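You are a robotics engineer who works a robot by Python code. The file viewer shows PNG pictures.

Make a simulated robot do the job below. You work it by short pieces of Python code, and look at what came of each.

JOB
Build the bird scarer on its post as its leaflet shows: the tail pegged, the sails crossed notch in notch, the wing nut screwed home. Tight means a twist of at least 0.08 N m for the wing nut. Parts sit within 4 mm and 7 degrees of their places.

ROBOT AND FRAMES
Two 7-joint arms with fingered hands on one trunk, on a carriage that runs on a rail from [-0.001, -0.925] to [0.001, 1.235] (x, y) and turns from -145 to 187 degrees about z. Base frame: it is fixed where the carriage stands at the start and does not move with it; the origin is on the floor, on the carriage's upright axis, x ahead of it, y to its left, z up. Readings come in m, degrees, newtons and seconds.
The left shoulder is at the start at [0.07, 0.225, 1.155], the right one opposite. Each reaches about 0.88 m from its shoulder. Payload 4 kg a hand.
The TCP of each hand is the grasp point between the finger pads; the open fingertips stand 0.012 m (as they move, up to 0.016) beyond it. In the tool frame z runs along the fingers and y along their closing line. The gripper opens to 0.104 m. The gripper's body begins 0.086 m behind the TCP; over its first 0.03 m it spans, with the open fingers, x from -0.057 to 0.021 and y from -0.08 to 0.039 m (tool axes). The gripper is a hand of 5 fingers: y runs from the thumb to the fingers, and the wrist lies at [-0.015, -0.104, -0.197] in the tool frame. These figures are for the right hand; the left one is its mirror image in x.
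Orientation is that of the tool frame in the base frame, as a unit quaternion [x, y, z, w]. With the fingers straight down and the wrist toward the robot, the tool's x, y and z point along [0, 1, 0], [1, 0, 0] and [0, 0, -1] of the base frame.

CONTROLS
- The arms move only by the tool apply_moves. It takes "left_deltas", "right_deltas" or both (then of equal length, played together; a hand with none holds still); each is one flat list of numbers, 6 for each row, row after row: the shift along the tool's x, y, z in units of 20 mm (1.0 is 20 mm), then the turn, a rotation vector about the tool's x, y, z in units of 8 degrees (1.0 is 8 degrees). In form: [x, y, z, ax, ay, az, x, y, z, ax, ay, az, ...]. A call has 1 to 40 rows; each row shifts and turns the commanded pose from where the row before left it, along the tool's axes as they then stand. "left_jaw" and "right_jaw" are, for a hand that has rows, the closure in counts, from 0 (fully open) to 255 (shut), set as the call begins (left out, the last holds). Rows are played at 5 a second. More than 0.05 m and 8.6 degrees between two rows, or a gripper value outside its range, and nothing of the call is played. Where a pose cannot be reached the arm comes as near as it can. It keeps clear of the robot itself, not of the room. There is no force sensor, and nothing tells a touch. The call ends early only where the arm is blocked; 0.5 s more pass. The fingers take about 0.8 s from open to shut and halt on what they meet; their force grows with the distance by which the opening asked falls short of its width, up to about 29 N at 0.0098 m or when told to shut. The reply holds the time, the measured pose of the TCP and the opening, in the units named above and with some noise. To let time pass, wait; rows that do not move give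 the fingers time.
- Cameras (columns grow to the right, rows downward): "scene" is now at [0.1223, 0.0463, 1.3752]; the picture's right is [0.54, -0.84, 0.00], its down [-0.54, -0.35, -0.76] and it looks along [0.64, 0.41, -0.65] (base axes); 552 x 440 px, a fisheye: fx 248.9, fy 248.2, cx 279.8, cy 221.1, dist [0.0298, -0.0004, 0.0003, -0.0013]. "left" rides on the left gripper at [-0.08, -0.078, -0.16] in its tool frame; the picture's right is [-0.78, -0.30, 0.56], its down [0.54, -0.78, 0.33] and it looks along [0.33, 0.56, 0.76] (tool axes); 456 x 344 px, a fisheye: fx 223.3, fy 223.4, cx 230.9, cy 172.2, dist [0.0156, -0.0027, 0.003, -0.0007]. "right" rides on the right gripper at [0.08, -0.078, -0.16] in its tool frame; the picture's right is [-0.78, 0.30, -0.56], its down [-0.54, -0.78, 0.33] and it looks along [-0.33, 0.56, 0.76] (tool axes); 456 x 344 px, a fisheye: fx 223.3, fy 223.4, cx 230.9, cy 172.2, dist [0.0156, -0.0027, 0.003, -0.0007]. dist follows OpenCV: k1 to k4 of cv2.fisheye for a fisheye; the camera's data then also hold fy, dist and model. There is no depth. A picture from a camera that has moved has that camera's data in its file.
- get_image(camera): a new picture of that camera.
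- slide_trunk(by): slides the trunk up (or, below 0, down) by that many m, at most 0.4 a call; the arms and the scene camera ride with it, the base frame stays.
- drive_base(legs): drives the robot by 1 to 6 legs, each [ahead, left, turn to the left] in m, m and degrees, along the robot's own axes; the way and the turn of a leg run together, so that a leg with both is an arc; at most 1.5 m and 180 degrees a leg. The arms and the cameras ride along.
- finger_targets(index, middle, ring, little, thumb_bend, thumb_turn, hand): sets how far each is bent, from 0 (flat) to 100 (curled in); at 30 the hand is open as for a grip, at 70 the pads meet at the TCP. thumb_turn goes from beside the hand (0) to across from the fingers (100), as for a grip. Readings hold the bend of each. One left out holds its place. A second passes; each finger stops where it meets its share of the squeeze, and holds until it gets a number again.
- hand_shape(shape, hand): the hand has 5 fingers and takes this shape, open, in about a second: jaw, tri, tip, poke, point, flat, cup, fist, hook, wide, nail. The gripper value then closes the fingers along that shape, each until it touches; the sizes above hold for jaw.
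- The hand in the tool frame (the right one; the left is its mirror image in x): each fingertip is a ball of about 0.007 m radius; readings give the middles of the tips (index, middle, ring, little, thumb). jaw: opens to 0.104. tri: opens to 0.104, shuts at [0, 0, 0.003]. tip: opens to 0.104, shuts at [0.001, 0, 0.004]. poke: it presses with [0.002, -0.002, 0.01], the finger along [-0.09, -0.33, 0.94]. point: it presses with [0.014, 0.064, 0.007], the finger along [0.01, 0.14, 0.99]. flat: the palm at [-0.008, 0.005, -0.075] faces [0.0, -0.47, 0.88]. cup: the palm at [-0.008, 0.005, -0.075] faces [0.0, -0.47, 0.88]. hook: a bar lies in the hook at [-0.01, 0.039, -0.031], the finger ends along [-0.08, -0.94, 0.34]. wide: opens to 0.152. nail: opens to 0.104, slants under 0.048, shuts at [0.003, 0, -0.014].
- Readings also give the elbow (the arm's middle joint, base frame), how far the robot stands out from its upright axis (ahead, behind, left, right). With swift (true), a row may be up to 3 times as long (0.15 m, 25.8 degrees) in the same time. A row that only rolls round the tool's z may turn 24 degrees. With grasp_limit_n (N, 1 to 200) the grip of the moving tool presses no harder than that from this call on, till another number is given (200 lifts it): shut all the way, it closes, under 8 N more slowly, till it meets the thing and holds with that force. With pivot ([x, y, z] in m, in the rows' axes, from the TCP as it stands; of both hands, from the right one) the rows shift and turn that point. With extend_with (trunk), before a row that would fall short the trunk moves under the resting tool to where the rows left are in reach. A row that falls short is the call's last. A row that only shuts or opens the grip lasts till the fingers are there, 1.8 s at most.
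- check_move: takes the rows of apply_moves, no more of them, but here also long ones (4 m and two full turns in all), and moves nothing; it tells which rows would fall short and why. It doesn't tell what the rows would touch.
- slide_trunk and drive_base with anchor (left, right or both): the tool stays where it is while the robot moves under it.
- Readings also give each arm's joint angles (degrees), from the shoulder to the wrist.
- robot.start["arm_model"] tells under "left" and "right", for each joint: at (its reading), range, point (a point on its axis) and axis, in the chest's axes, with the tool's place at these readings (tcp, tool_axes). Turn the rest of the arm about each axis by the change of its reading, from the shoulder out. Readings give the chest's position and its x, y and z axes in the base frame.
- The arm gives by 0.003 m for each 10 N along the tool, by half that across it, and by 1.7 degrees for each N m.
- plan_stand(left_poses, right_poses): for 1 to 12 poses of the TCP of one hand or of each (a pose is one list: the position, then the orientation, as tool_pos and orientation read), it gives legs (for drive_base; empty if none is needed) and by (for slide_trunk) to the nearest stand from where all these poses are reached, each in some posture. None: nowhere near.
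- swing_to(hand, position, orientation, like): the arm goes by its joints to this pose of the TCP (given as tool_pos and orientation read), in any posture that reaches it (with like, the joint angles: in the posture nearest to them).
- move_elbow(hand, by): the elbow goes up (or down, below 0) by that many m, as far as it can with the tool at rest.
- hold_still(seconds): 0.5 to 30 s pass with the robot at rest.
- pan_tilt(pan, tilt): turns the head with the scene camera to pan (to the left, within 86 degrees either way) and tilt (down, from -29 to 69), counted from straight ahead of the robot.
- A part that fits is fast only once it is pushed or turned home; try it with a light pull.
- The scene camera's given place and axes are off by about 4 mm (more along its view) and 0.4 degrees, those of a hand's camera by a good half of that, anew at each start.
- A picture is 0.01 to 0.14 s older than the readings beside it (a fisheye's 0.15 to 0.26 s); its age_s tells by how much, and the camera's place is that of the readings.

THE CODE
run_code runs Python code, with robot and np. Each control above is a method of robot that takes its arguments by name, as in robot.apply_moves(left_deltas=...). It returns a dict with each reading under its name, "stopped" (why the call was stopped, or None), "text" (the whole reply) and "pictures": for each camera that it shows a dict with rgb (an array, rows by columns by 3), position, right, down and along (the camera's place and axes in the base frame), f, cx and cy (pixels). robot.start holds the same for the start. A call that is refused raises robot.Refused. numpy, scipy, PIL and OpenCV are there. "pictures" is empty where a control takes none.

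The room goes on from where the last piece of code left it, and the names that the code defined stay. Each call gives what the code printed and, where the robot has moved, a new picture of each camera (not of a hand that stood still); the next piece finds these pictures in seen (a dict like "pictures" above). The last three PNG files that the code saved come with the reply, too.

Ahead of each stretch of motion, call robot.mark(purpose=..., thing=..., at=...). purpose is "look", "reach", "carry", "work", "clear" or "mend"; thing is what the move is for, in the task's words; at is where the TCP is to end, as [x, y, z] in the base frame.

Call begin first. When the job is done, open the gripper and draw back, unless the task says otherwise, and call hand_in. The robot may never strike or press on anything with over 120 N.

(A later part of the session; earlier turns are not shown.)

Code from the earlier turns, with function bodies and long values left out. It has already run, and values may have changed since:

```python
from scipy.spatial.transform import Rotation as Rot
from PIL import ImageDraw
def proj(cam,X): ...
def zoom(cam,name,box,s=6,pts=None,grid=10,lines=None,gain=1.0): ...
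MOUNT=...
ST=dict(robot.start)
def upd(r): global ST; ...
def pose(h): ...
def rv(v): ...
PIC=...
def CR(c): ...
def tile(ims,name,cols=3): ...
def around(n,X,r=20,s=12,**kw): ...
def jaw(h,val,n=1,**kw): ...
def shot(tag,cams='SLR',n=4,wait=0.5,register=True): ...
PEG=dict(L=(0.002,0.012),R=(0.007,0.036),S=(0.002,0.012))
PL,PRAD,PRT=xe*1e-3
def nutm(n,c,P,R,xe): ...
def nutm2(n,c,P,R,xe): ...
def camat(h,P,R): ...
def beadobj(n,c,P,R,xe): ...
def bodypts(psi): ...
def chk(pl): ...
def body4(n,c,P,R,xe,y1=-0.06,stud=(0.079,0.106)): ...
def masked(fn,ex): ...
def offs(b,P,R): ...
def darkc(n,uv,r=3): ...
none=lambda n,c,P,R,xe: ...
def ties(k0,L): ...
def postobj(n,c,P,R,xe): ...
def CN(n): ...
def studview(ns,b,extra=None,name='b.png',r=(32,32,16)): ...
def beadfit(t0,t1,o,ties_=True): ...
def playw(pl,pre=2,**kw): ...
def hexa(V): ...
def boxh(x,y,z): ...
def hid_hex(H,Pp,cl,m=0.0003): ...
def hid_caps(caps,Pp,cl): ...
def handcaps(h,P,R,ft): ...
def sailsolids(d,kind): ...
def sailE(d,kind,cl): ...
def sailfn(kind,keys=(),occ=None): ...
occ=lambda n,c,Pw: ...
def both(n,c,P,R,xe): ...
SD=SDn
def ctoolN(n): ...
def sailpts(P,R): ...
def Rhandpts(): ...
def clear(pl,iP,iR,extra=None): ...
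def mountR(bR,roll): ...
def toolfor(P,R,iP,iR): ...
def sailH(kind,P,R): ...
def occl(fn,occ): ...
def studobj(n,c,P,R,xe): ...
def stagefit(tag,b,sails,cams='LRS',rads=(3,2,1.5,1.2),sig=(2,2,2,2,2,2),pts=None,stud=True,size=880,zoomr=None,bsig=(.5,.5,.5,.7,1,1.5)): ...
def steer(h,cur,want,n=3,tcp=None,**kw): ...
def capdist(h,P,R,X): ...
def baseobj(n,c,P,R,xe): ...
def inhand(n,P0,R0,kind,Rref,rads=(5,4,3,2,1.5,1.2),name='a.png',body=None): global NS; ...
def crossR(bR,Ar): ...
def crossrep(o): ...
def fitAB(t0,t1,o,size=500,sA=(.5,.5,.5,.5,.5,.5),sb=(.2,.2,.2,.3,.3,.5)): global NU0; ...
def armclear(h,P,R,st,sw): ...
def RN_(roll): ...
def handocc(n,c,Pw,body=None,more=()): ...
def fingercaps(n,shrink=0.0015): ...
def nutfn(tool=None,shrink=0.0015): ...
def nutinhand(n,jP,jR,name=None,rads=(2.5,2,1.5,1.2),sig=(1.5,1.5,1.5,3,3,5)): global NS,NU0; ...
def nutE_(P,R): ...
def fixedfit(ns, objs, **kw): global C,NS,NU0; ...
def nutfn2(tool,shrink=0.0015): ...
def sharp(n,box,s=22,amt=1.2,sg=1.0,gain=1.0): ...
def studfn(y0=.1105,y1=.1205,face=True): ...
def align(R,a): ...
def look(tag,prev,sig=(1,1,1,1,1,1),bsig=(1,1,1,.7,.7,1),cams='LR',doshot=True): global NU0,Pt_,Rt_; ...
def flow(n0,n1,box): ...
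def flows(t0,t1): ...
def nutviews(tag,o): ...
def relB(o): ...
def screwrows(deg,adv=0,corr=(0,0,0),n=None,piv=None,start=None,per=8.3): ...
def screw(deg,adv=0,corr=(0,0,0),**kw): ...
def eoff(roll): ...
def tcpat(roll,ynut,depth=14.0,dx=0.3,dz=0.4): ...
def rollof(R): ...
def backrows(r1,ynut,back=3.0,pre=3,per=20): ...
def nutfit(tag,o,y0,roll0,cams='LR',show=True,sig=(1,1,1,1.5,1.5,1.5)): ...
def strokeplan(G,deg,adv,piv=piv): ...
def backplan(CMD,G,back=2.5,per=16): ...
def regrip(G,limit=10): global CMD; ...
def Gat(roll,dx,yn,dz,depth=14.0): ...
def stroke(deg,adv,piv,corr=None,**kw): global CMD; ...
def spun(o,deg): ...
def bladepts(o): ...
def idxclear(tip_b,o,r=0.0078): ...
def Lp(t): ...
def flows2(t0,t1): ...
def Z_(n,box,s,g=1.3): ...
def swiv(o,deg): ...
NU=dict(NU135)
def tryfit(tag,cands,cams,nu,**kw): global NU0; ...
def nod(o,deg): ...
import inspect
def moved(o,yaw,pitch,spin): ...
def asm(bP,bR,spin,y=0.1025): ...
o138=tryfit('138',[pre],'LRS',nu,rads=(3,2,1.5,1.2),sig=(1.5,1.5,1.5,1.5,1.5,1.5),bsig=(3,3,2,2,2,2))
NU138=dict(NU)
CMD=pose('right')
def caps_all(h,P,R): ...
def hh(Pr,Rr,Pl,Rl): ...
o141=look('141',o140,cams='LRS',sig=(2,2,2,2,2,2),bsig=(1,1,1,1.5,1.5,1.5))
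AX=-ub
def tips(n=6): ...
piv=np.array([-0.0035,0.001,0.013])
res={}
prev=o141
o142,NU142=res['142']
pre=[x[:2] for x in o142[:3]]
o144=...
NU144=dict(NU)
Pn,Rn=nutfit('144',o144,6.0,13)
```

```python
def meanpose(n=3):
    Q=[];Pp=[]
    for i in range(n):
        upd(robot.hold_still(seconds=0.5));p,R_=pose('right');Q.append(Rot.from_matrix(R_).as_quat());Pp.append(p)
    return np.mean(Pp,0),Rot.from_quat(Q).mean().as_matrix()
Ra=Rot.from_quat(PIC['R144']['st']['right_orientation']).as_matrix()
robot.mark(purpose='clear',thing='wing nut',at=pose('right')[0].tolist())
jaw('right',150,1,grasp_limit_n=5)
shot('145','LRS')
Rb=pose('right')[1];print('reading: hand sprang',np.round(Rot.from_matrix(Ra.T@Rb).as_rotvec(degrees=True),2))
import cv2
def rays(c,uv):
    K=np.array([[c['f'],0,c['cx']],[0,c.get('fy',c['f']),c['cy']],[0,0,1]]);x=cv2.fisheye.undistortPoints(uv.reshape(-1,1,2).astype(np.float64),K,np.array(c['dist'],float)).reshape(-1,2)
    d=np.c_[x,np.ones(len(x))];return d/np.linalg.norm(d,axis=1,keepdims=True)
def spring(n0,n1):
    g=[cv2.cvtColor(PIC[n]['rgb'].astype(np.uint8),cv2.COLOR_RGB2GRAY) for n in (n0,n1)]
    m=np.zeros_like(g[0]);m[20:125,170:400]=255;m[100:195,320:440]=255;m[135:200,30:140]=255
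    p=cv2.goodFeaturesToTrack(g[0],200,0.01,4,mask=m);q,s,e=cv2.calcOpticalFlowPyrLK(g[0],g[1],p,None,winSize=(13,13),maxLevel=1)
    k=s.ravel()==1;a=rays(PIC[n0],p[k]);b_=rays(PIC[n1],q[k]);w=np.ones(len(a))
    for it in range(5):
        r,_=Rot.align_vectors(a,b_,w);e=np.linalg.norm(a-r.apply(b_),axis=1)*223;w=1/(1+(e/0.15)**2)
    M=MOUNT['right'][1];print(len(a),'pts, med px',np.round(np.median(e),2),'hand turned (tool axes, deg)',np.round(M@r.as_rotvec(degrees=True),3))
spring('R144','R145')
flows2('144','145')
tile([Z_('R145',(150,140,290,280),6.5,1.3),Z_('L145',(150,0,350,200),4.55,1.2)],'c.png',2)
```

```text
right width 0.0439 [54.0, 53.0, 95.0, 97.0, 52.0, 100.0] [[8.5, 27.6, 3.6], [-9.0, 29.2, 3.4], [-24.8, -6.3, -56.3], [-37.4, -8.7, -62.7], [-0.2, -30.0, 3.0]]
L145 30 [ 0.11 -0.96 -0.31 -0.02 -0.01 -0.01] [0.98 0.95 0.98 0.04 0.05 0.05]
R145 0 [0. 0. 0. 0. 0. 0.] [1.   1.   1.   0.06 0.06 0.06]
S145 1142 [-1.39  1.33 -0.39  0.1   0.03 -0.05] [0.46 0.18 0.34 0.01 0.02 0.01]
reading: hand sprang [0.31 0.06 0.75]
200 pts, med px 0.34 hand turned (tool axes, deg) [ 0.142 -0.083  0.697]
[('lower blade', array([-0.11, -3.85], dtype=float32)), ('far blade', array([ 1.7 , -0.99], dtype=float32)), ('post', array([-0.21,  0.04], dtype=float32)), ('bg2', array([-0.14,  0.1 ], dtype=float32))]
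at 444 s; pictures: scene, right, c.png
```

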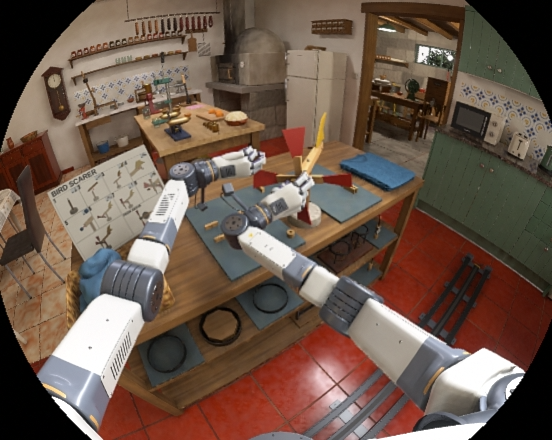

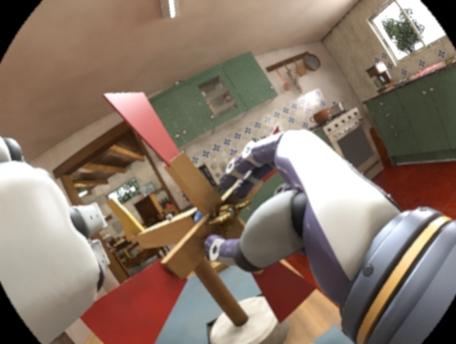

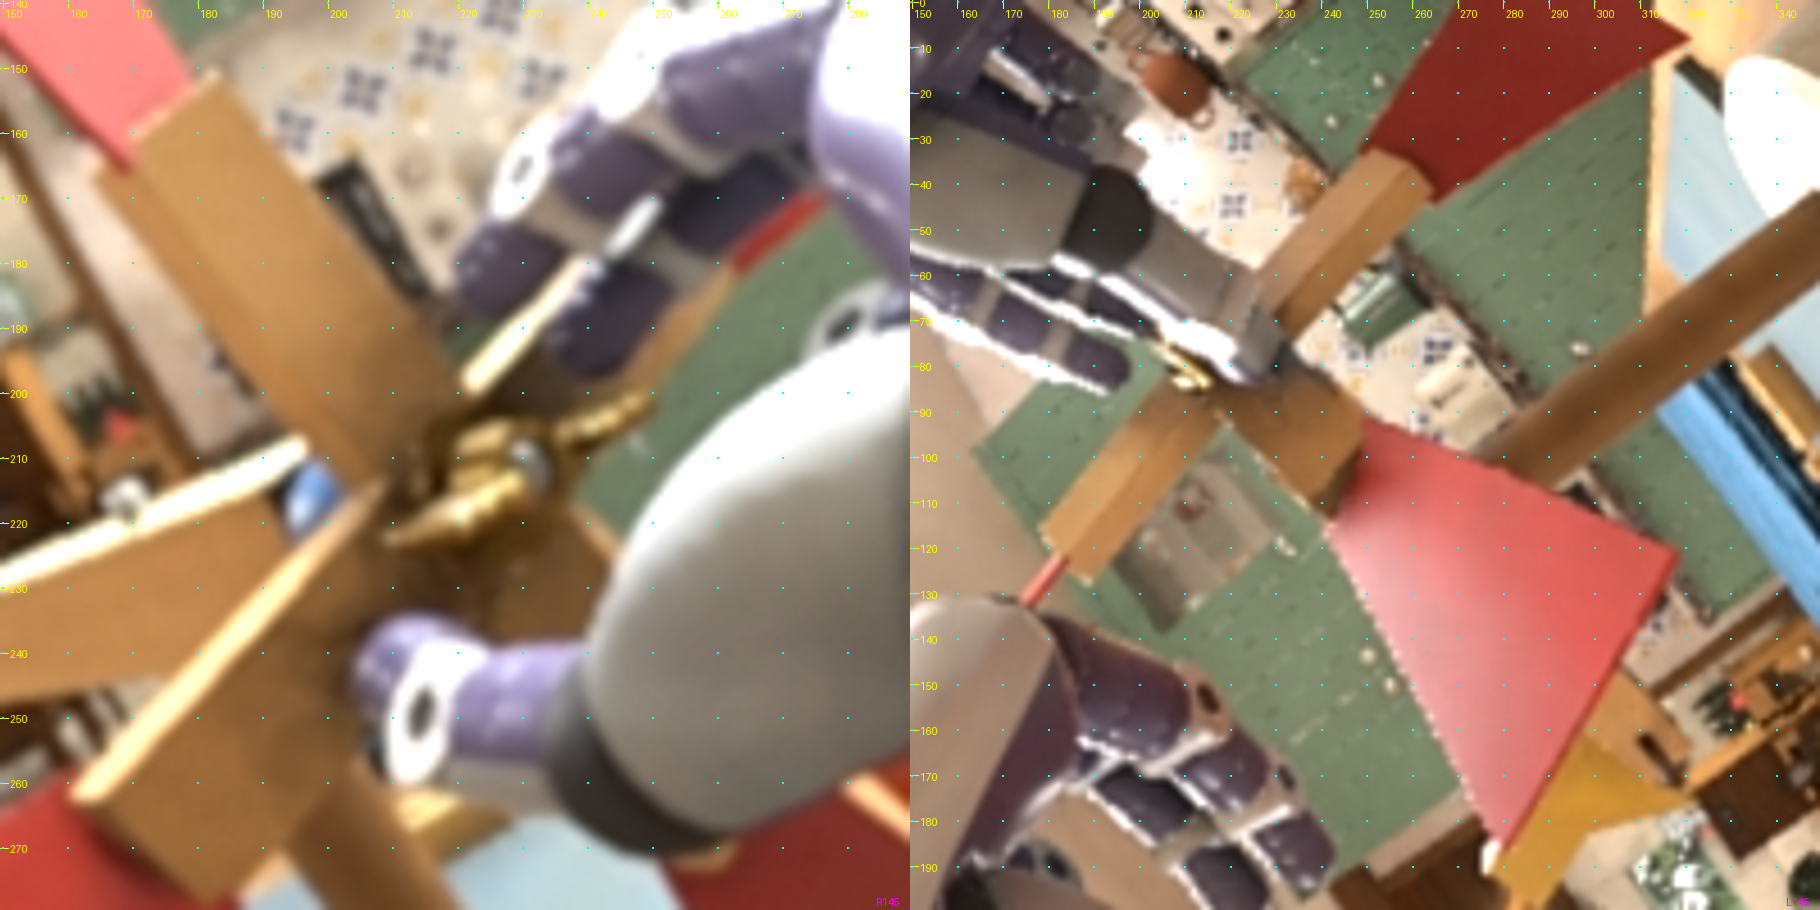

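```python
c0=swiv([x[:2] for x in o144[:3]],1.2)
o145=tryfit('145',[spun(c0,-1.5),spun(c0,-1),c0],'LRS',NU144,rads=(4,3,2,1.5,1.2),sig=(1.5,1.5,1.5,1.5,1.5,1.5),bsig=(2,2,1,1.5,1.5,1.5));NU145=dict(NU)
crossrep(o145)
Pn,Rn=nutfit('145',o145,6.0,9)
```

```text
L145 191 / 208 med 0.29;  R145 258 / 285 med 0.15;  S145 279 / 297 med 0.18;
 nuis {'L145': [0.5, -3.4, 2.5, 0.3, -0.0, 0.6], 'R145': [4.7, -3.3, 0.6, -0.1, -0.2, 0.2], 'S145': [2.2, -1.0, -0.5, -0.0, -0.0, 0.0]}
 pose [0.6489 0.4292 1.034 ] [ 1.55  2.67 35.72] []
 pose [0.5895 0.5148 1.0355] [-92.57   9.03  34.52] []
 pose [0.5879 0.5168 1.0358] [-79.57 -80.86  25.02] []
 pose [0.6468 0.4347 0.824 ] [0.01 0.01 0.  ] [-0.5]
sail 0 centre in body mm [  1.65 104.15  -1.16] normal lean x,z [ 0.92 -4.05] long axis deg -6.33 world -9.03
sail 1 centre in body mm [  1.59 106.68  -0.97] normal lean x,z [0.33 0.11] long axis deg 83.69 world 80.86
B in A frame mm [-0.14 -0.35  2.51] cross angle -90.02 lean [-1.05 -4.06]
  L145 35 / 44 med 0.31;  R145 118 / 141 med 0.58;
 nuis {'L145': [0.0, -0.0, -0.0, 0.0, -0.0, 0.0], 'R145': [-0.0, -0.0, 0.0, -0.0, 0.0, -0.0]}
 pose [0.5849 0.5203 1.0366] [-86.88 -11.26  37.63] []
nut from B centre [-0.45  4.58  0.64] lean [-2.7  1.4] wing roll 11.2 | in tool [-6.   1.4 15.8] [  3.7   4.8 -48.9]
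at 444 s; pictures: a.png, b.png
```

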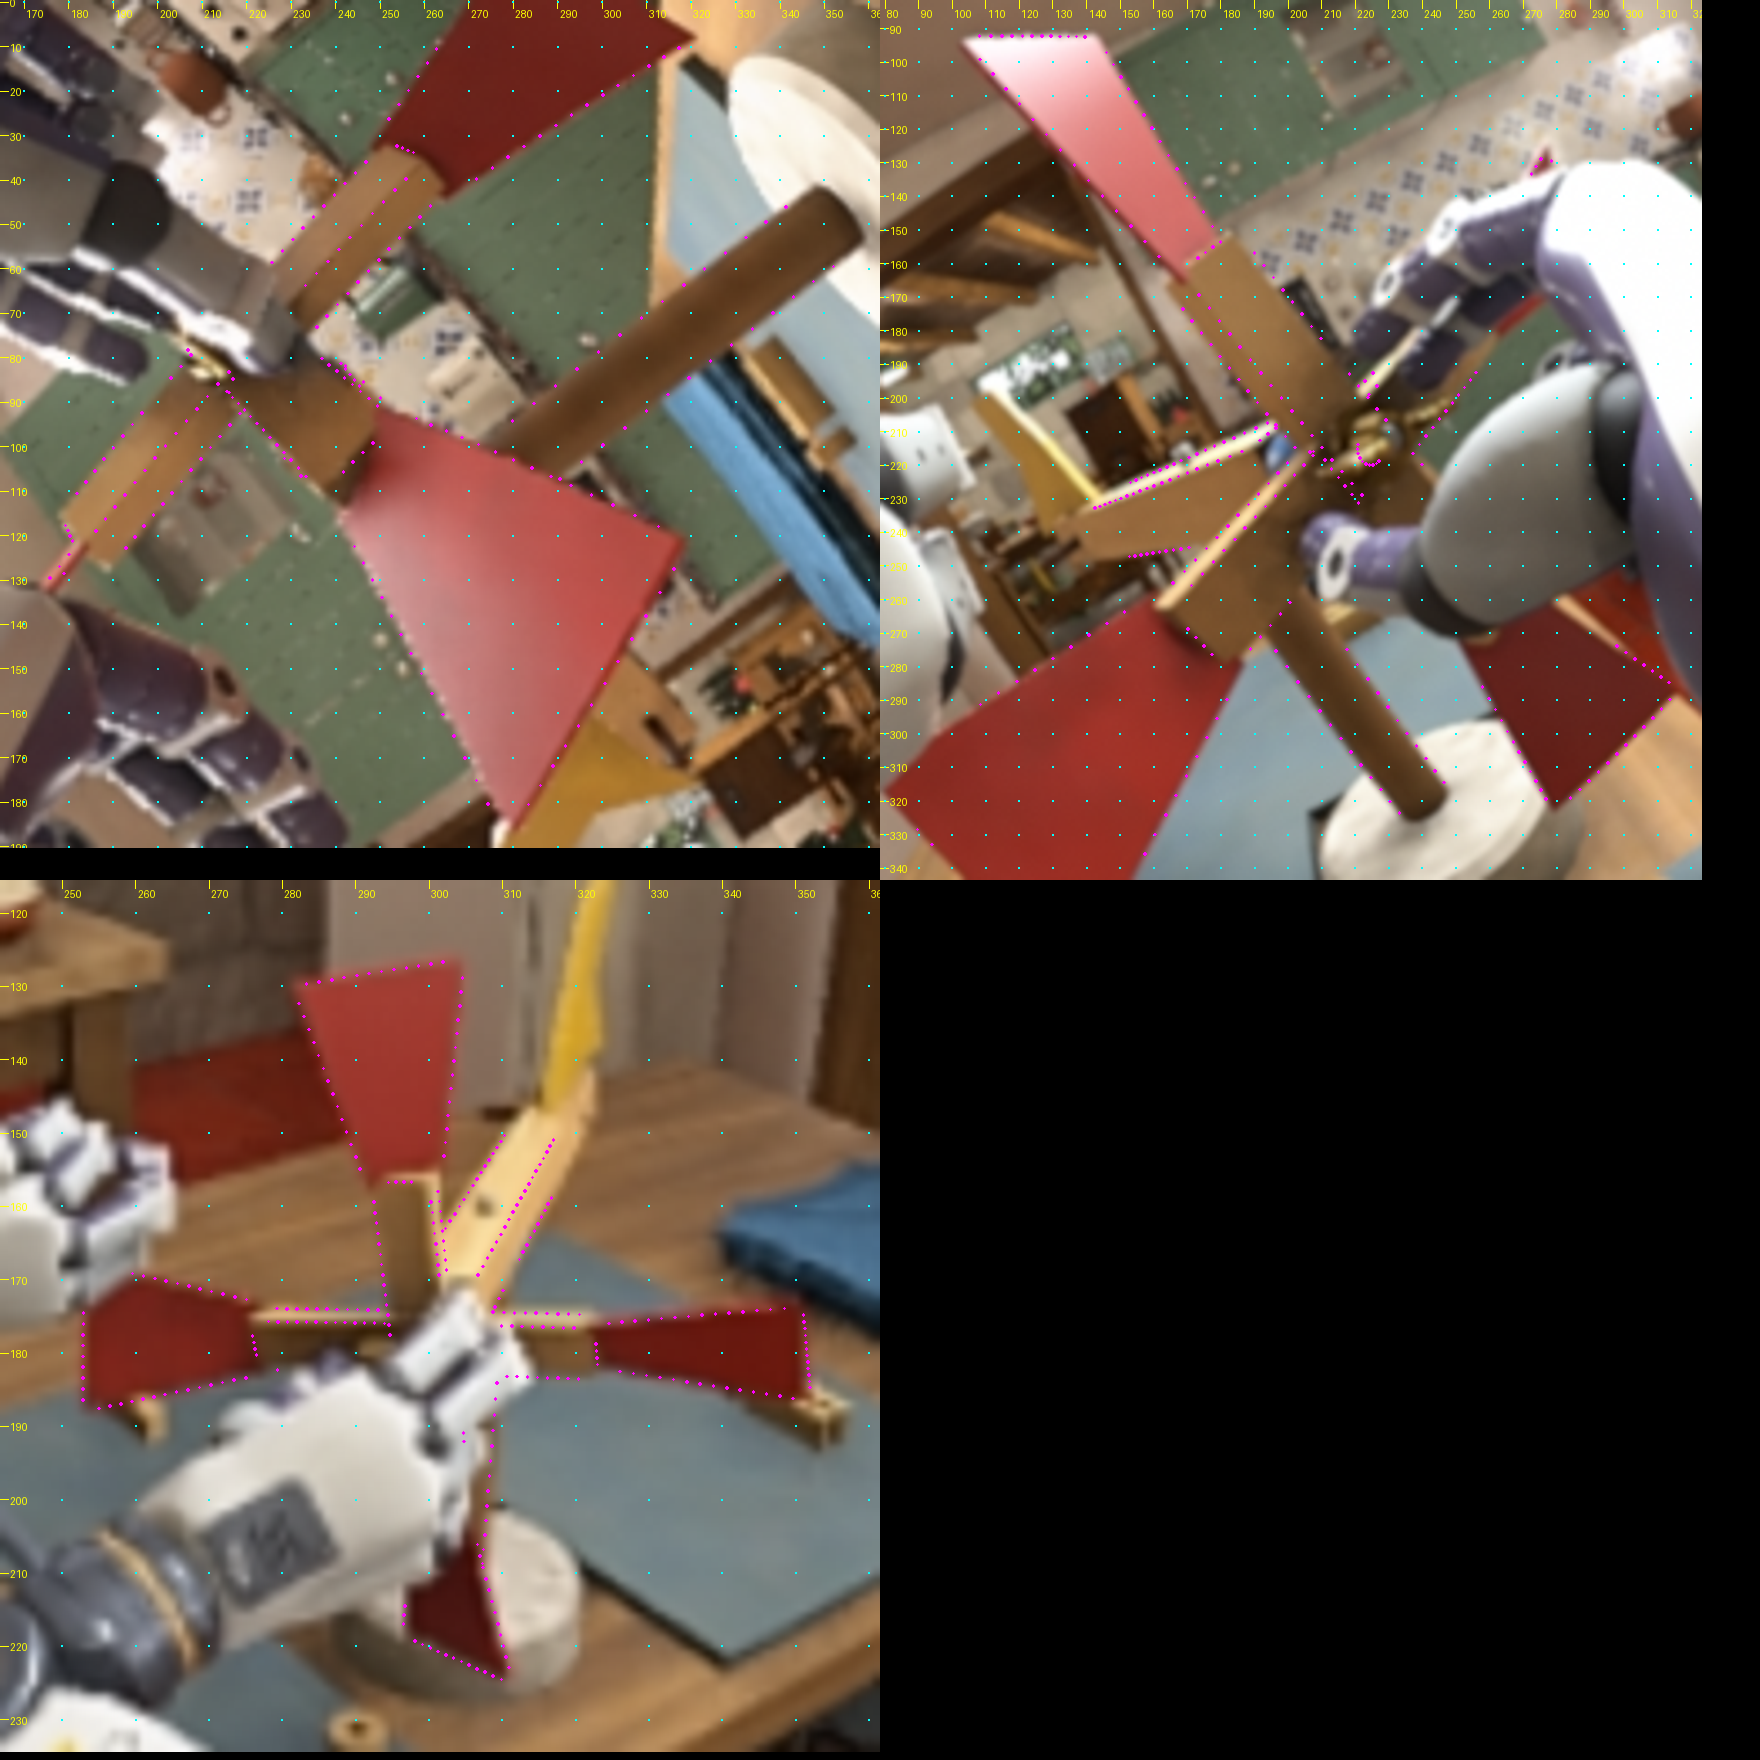

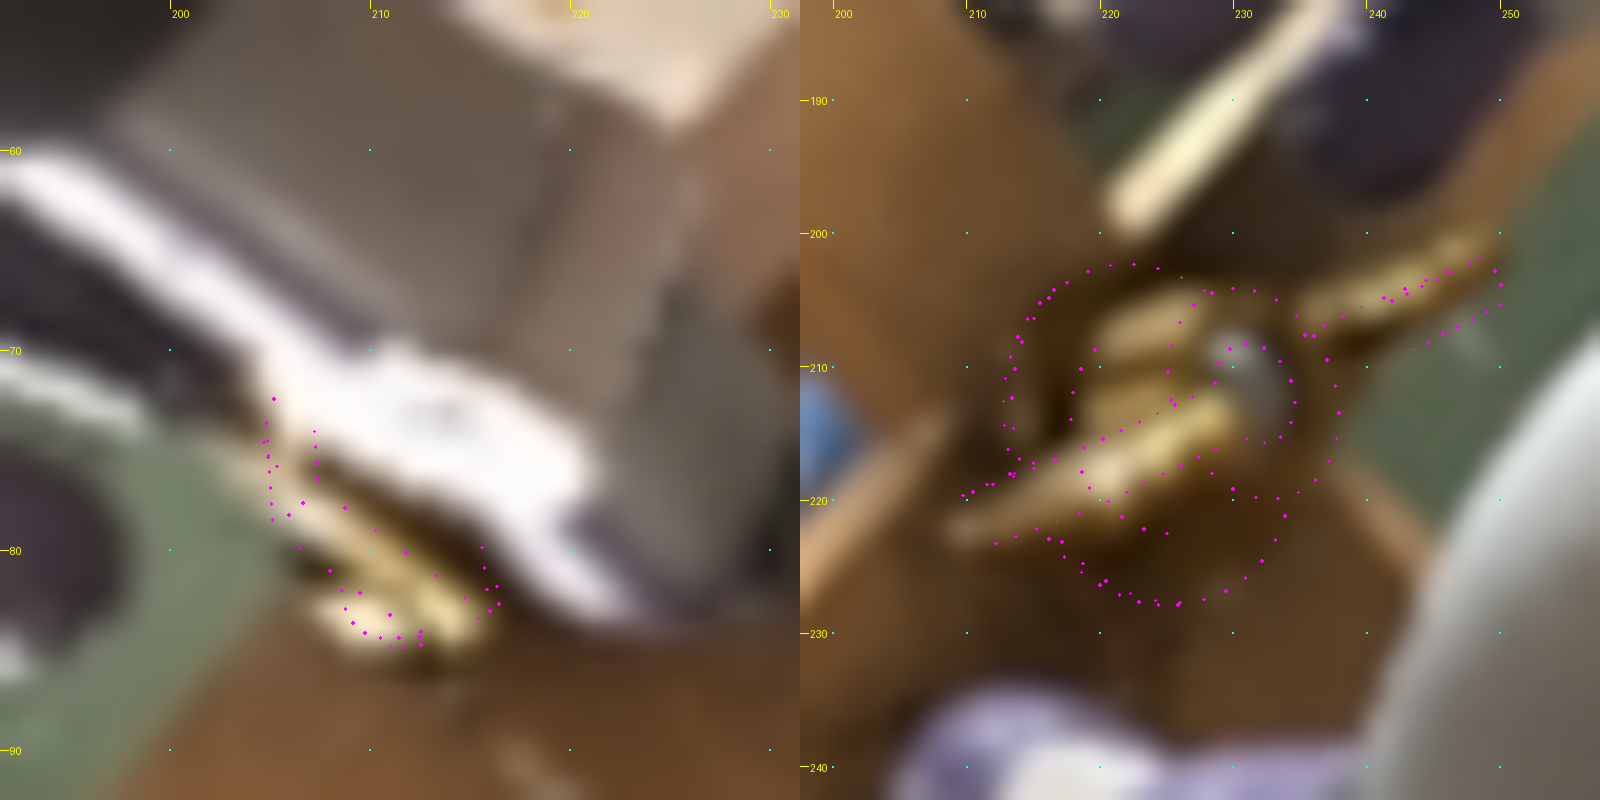

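```python
print(SD)
tile([Z_('S'+t,(300,130,340,165),15,1.0) for t in ('130','135','138','141','144','145')],'a.png',3)
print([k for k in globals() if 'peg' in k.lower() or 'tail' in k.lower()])
tile([Z_('R145',(95,185,205,265),8,1.3),Z_('L145',(260,130,370,210),8,1.2),Z_('R138',(120,190,230,270),8,1.3),Z_('R145',(180,175,270,240),9.7,1.6)],'b.png',2)
```

```text
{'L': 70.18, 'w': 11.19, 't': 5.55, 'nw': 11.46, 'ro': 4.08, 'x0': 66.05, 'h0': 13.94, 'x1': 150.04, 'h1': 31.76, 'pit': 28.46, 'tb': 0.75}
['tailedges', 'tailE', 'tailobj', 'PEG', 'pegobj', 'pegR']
at 444 s; pictures: a.png, b.png
```

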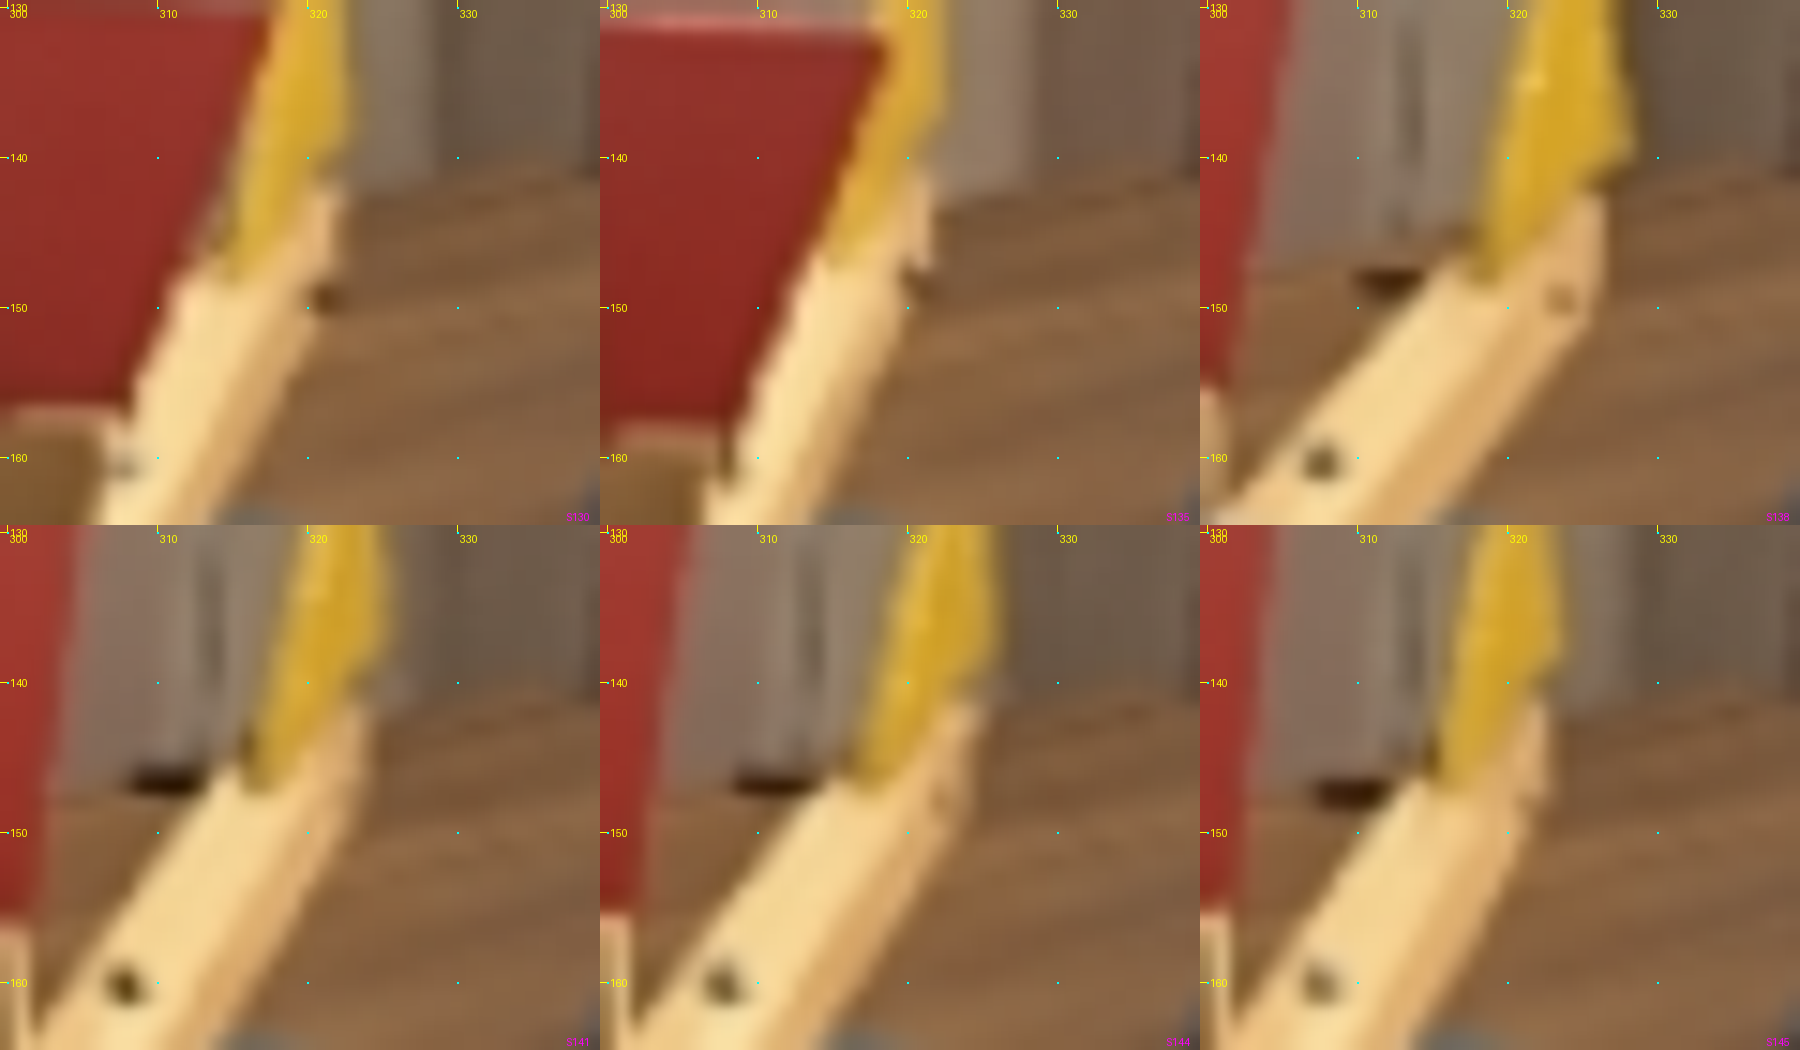

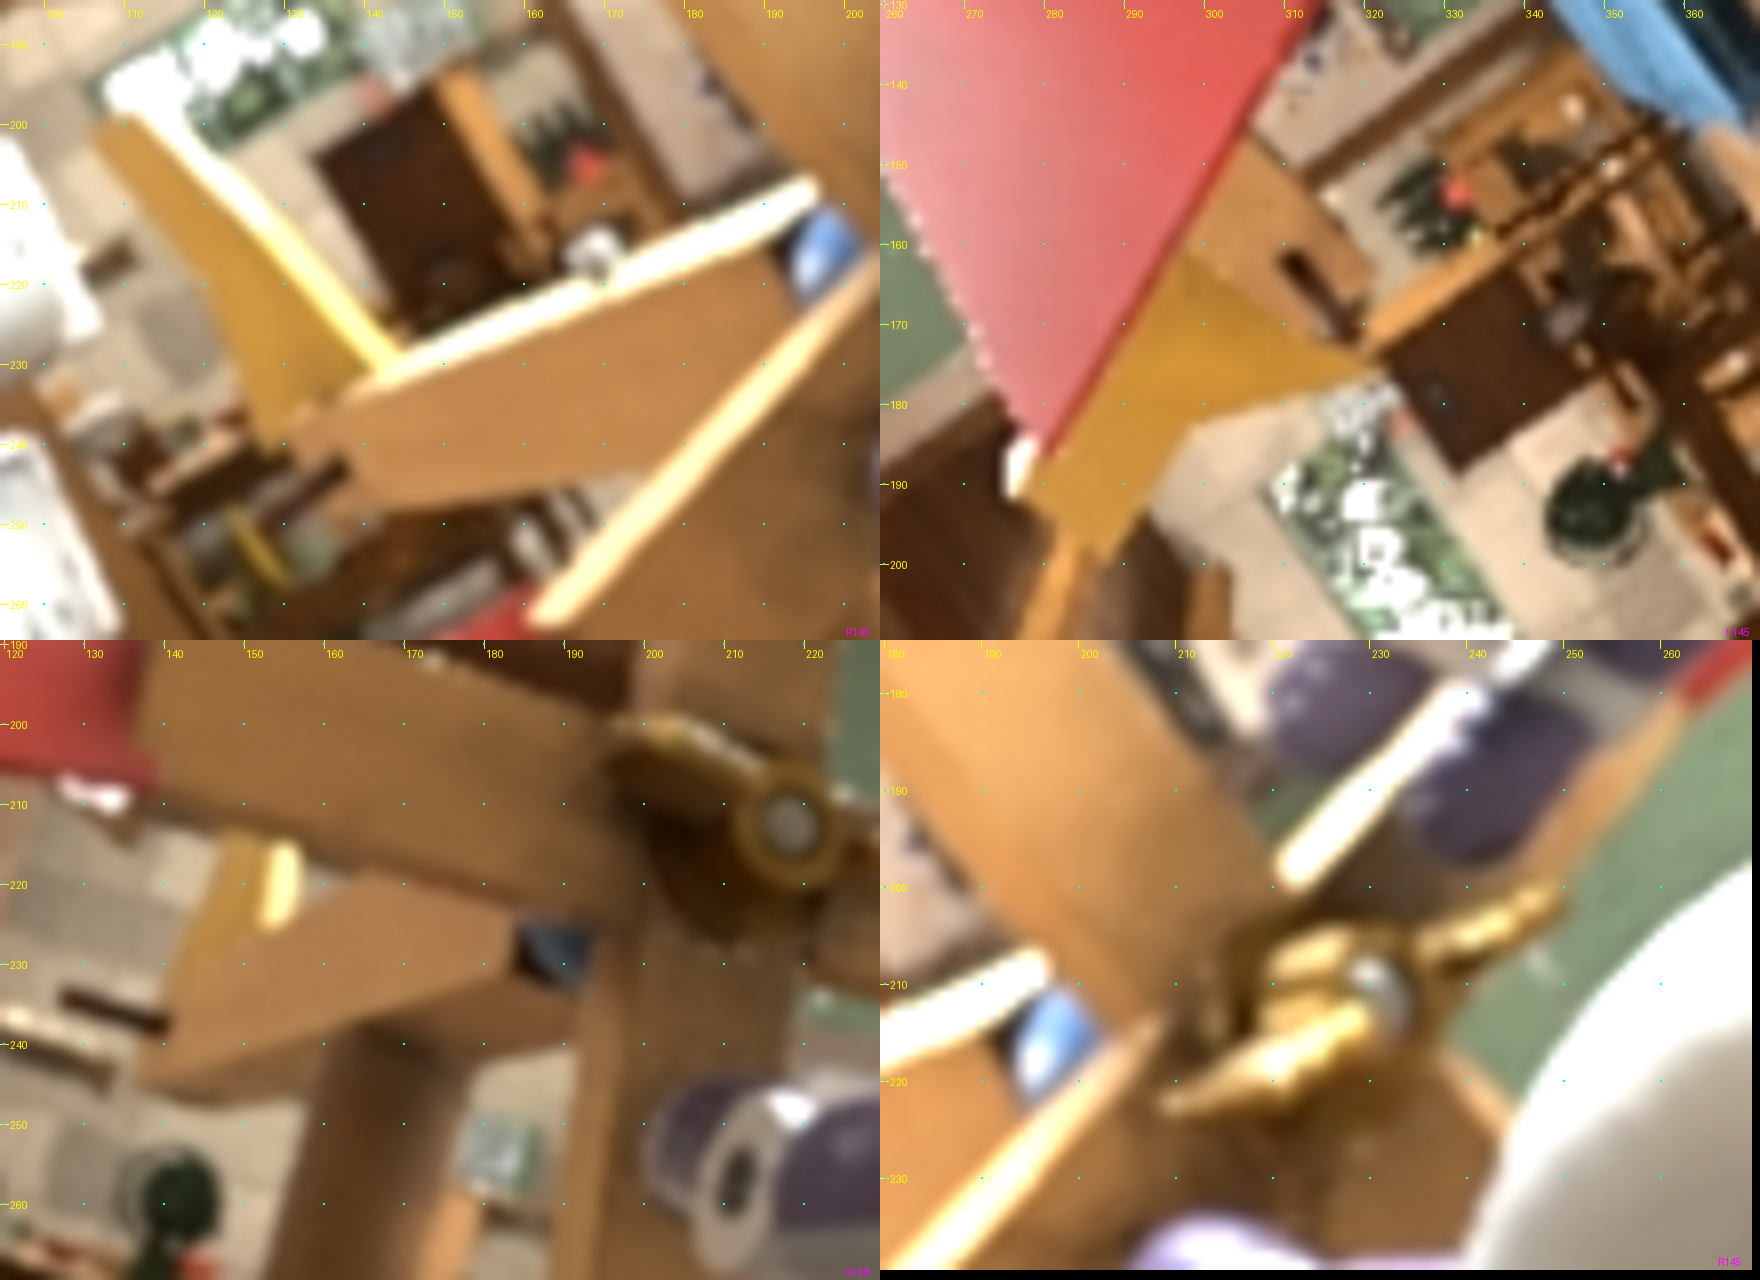

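```python
print(PEG)
tags=[t for t in [str(i) for i in range(112,146)] if 'L'+t in PIC]
print([(t,PIC['L'+t]['st']['t']) for t in tags])
sel=[t for t in tags if int(t)>=122][-24:]
tile([Z_('L'+t,(295,140,345,190),6.4,1.2) for t in sel],'a.png',6)
```

```text
{'L': (0.002, 0.012), 'R': (0.044, 0.053), 'S': (0.002, 0.012)}
[('112', 336.6), ('113', 349.5), ('114', 352.3), ('115', 355.2), ('116', 357.8), ('117', 360.4), ('118', 365.4), ('119', 367.6), ('120', 370.2), ('121', 372.9), ('122', 375.1), ('123', 381.5), ('124', 384.1), ('125', 387.7), ('126', 391.1), ('127', 396.3), ('128', 399.0), ('129', 402.5), ('130', 405.8), ('131', 410.9), ('132', 413.8), ('133', 416.7), ('134', 419.4), ('135', 422.2), ('136', 424.3), ('137', 424.3), ('138', 430.1), ('139', 433.8), ('140', 435.3), ('141', 436.9), ('142', 439.6), ('143', 440.5), ('144', 441.8), ('145', 443.8)]
at 444 s; pictures: a.png
```

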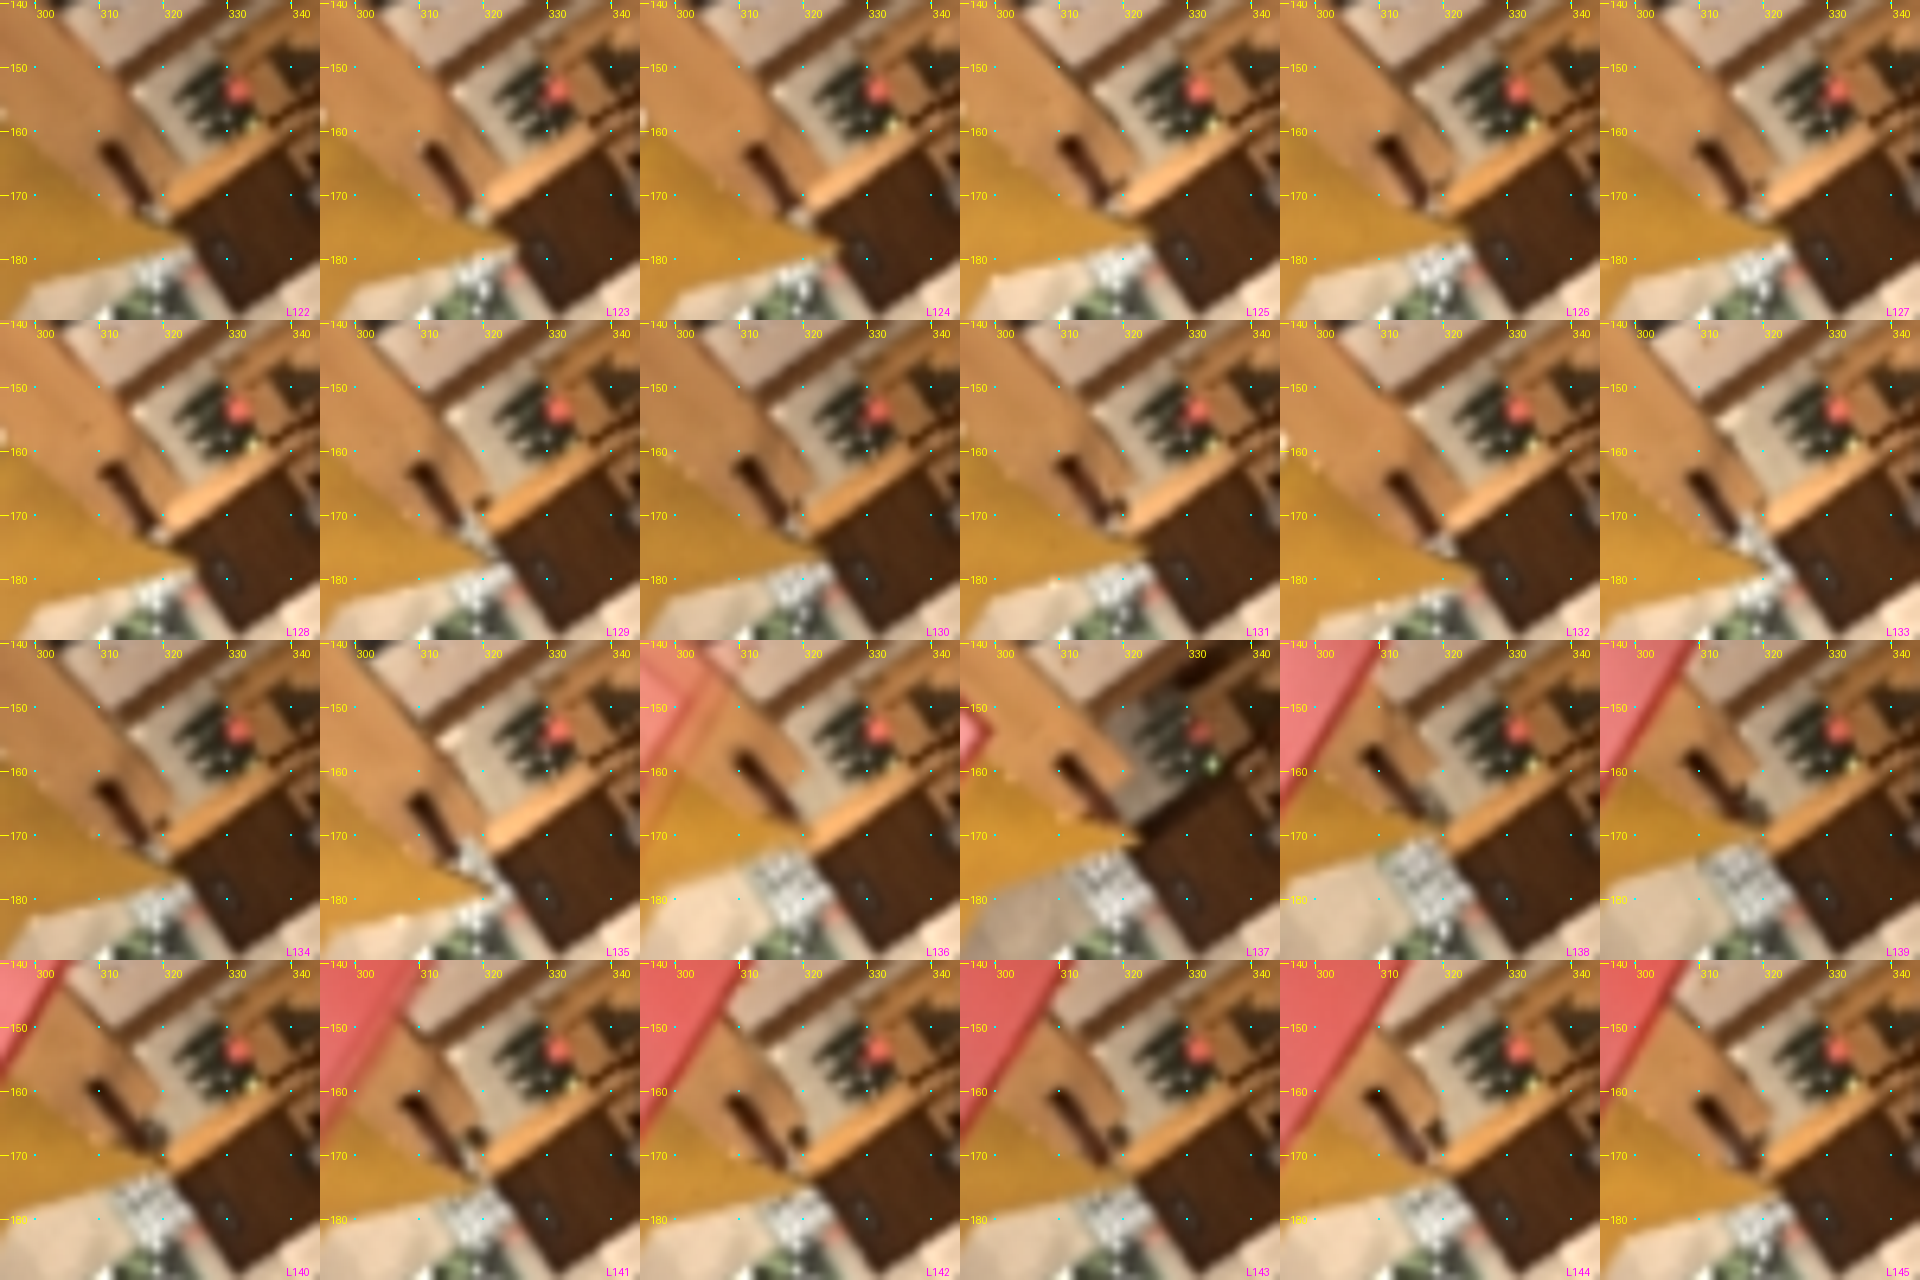

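```python
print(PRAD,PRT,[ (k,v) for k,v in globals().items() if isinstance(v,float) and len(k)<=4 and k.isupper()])
def CNn(n,nu):
    global NU
    old=NU;NU=nu;c=CN(n);NU=old;return c
def hitx(c,b,uv,x=0.0121):
    d=CR(c)@rays(c,np.array([uv],float))[0];p=b[1].T@(c['position']-b[0]);d=b[1].T@d;t=(x-p[0])/d[0];return p+t*d
def pegview(n,nu,b,uv,box,s,g=1.3):
    c=CNn(n,nu);e=hitx(c,b,uv);print(n,'entry in body',np.round(e*1000,1))
    im=zoom(c,None,box,s,gain=g);D=ImageDraw.Draw(im)
    for L_ in (0,10,15,20,25,30):
        X=np.array([e+[L_*1e-3,PRAD*np.cos(a),PRAD*np.sin(a)] for a in np.linspace(0,2*np.pi,14)])@b[1].T+b[0]
        for u,v in proj(c,X): 
            x=(u-box[0]+0.5)*s;y=(v-box[1]+0.5)*s;D.ellipse((x-1.5,y-1.5,x+1.5,y+1.5),fill=(0,255,0) if L_ in(0,15,30) else (255,0,255))
    return im
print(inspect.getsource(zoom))
ims=[pegview('R138',NU138,o138[0],(139.5,237.6),(120,225,150,248),22),pegview('R145',NU145,o145[0],(136.7,242.8),(118,234,148,257),22),pegview('L145',NU145,o145[0],(310.8,162.2),(300,154,330,177),22)]
ims+=[Z_('R138',(120,225,150,248),22),Z_('R145',(118,234,148,257),22),Z_('L145',(300,154,330,177),22)]
tile(ims,'a.png',3)
```

```text
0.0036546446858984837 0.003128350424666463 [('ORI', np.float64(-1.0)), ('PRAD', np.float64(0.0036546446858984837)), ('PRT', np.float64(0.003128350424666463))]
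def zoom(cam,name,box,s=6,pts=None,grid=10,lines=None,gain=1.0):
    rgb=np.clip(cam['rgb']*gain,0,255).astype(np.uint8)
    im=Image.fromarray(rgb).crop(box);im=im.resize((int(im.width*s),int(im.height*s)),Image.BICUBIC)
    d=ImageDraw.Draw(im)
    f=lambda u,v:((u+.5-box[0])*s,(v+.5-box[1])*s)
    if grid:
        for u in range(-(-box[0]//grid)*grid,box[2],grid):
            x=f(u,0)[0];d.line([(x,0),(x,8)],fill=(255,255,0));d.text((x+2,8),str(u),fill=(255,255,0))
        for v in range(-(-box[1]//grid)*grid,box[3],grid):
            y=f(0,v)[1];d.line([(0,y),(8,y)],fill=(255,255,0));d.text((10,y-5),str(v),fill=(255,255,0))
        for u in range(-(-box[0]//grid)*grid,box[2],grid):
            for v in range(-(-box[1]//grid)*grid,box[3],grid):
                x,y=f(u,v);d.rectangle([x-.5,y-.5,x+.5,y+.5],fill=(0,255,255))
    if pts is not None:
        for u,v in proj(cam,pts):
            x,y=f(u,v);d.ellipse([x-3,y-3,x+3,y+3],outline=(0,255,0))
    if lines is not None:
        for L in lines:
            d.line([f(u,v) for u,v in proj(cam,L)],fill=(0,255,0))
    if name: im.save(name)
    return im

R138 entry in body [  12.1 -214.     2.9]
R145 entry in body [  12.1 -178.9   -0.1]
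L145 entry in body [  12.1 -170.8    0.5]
at 444 s; pictures: a.png
```

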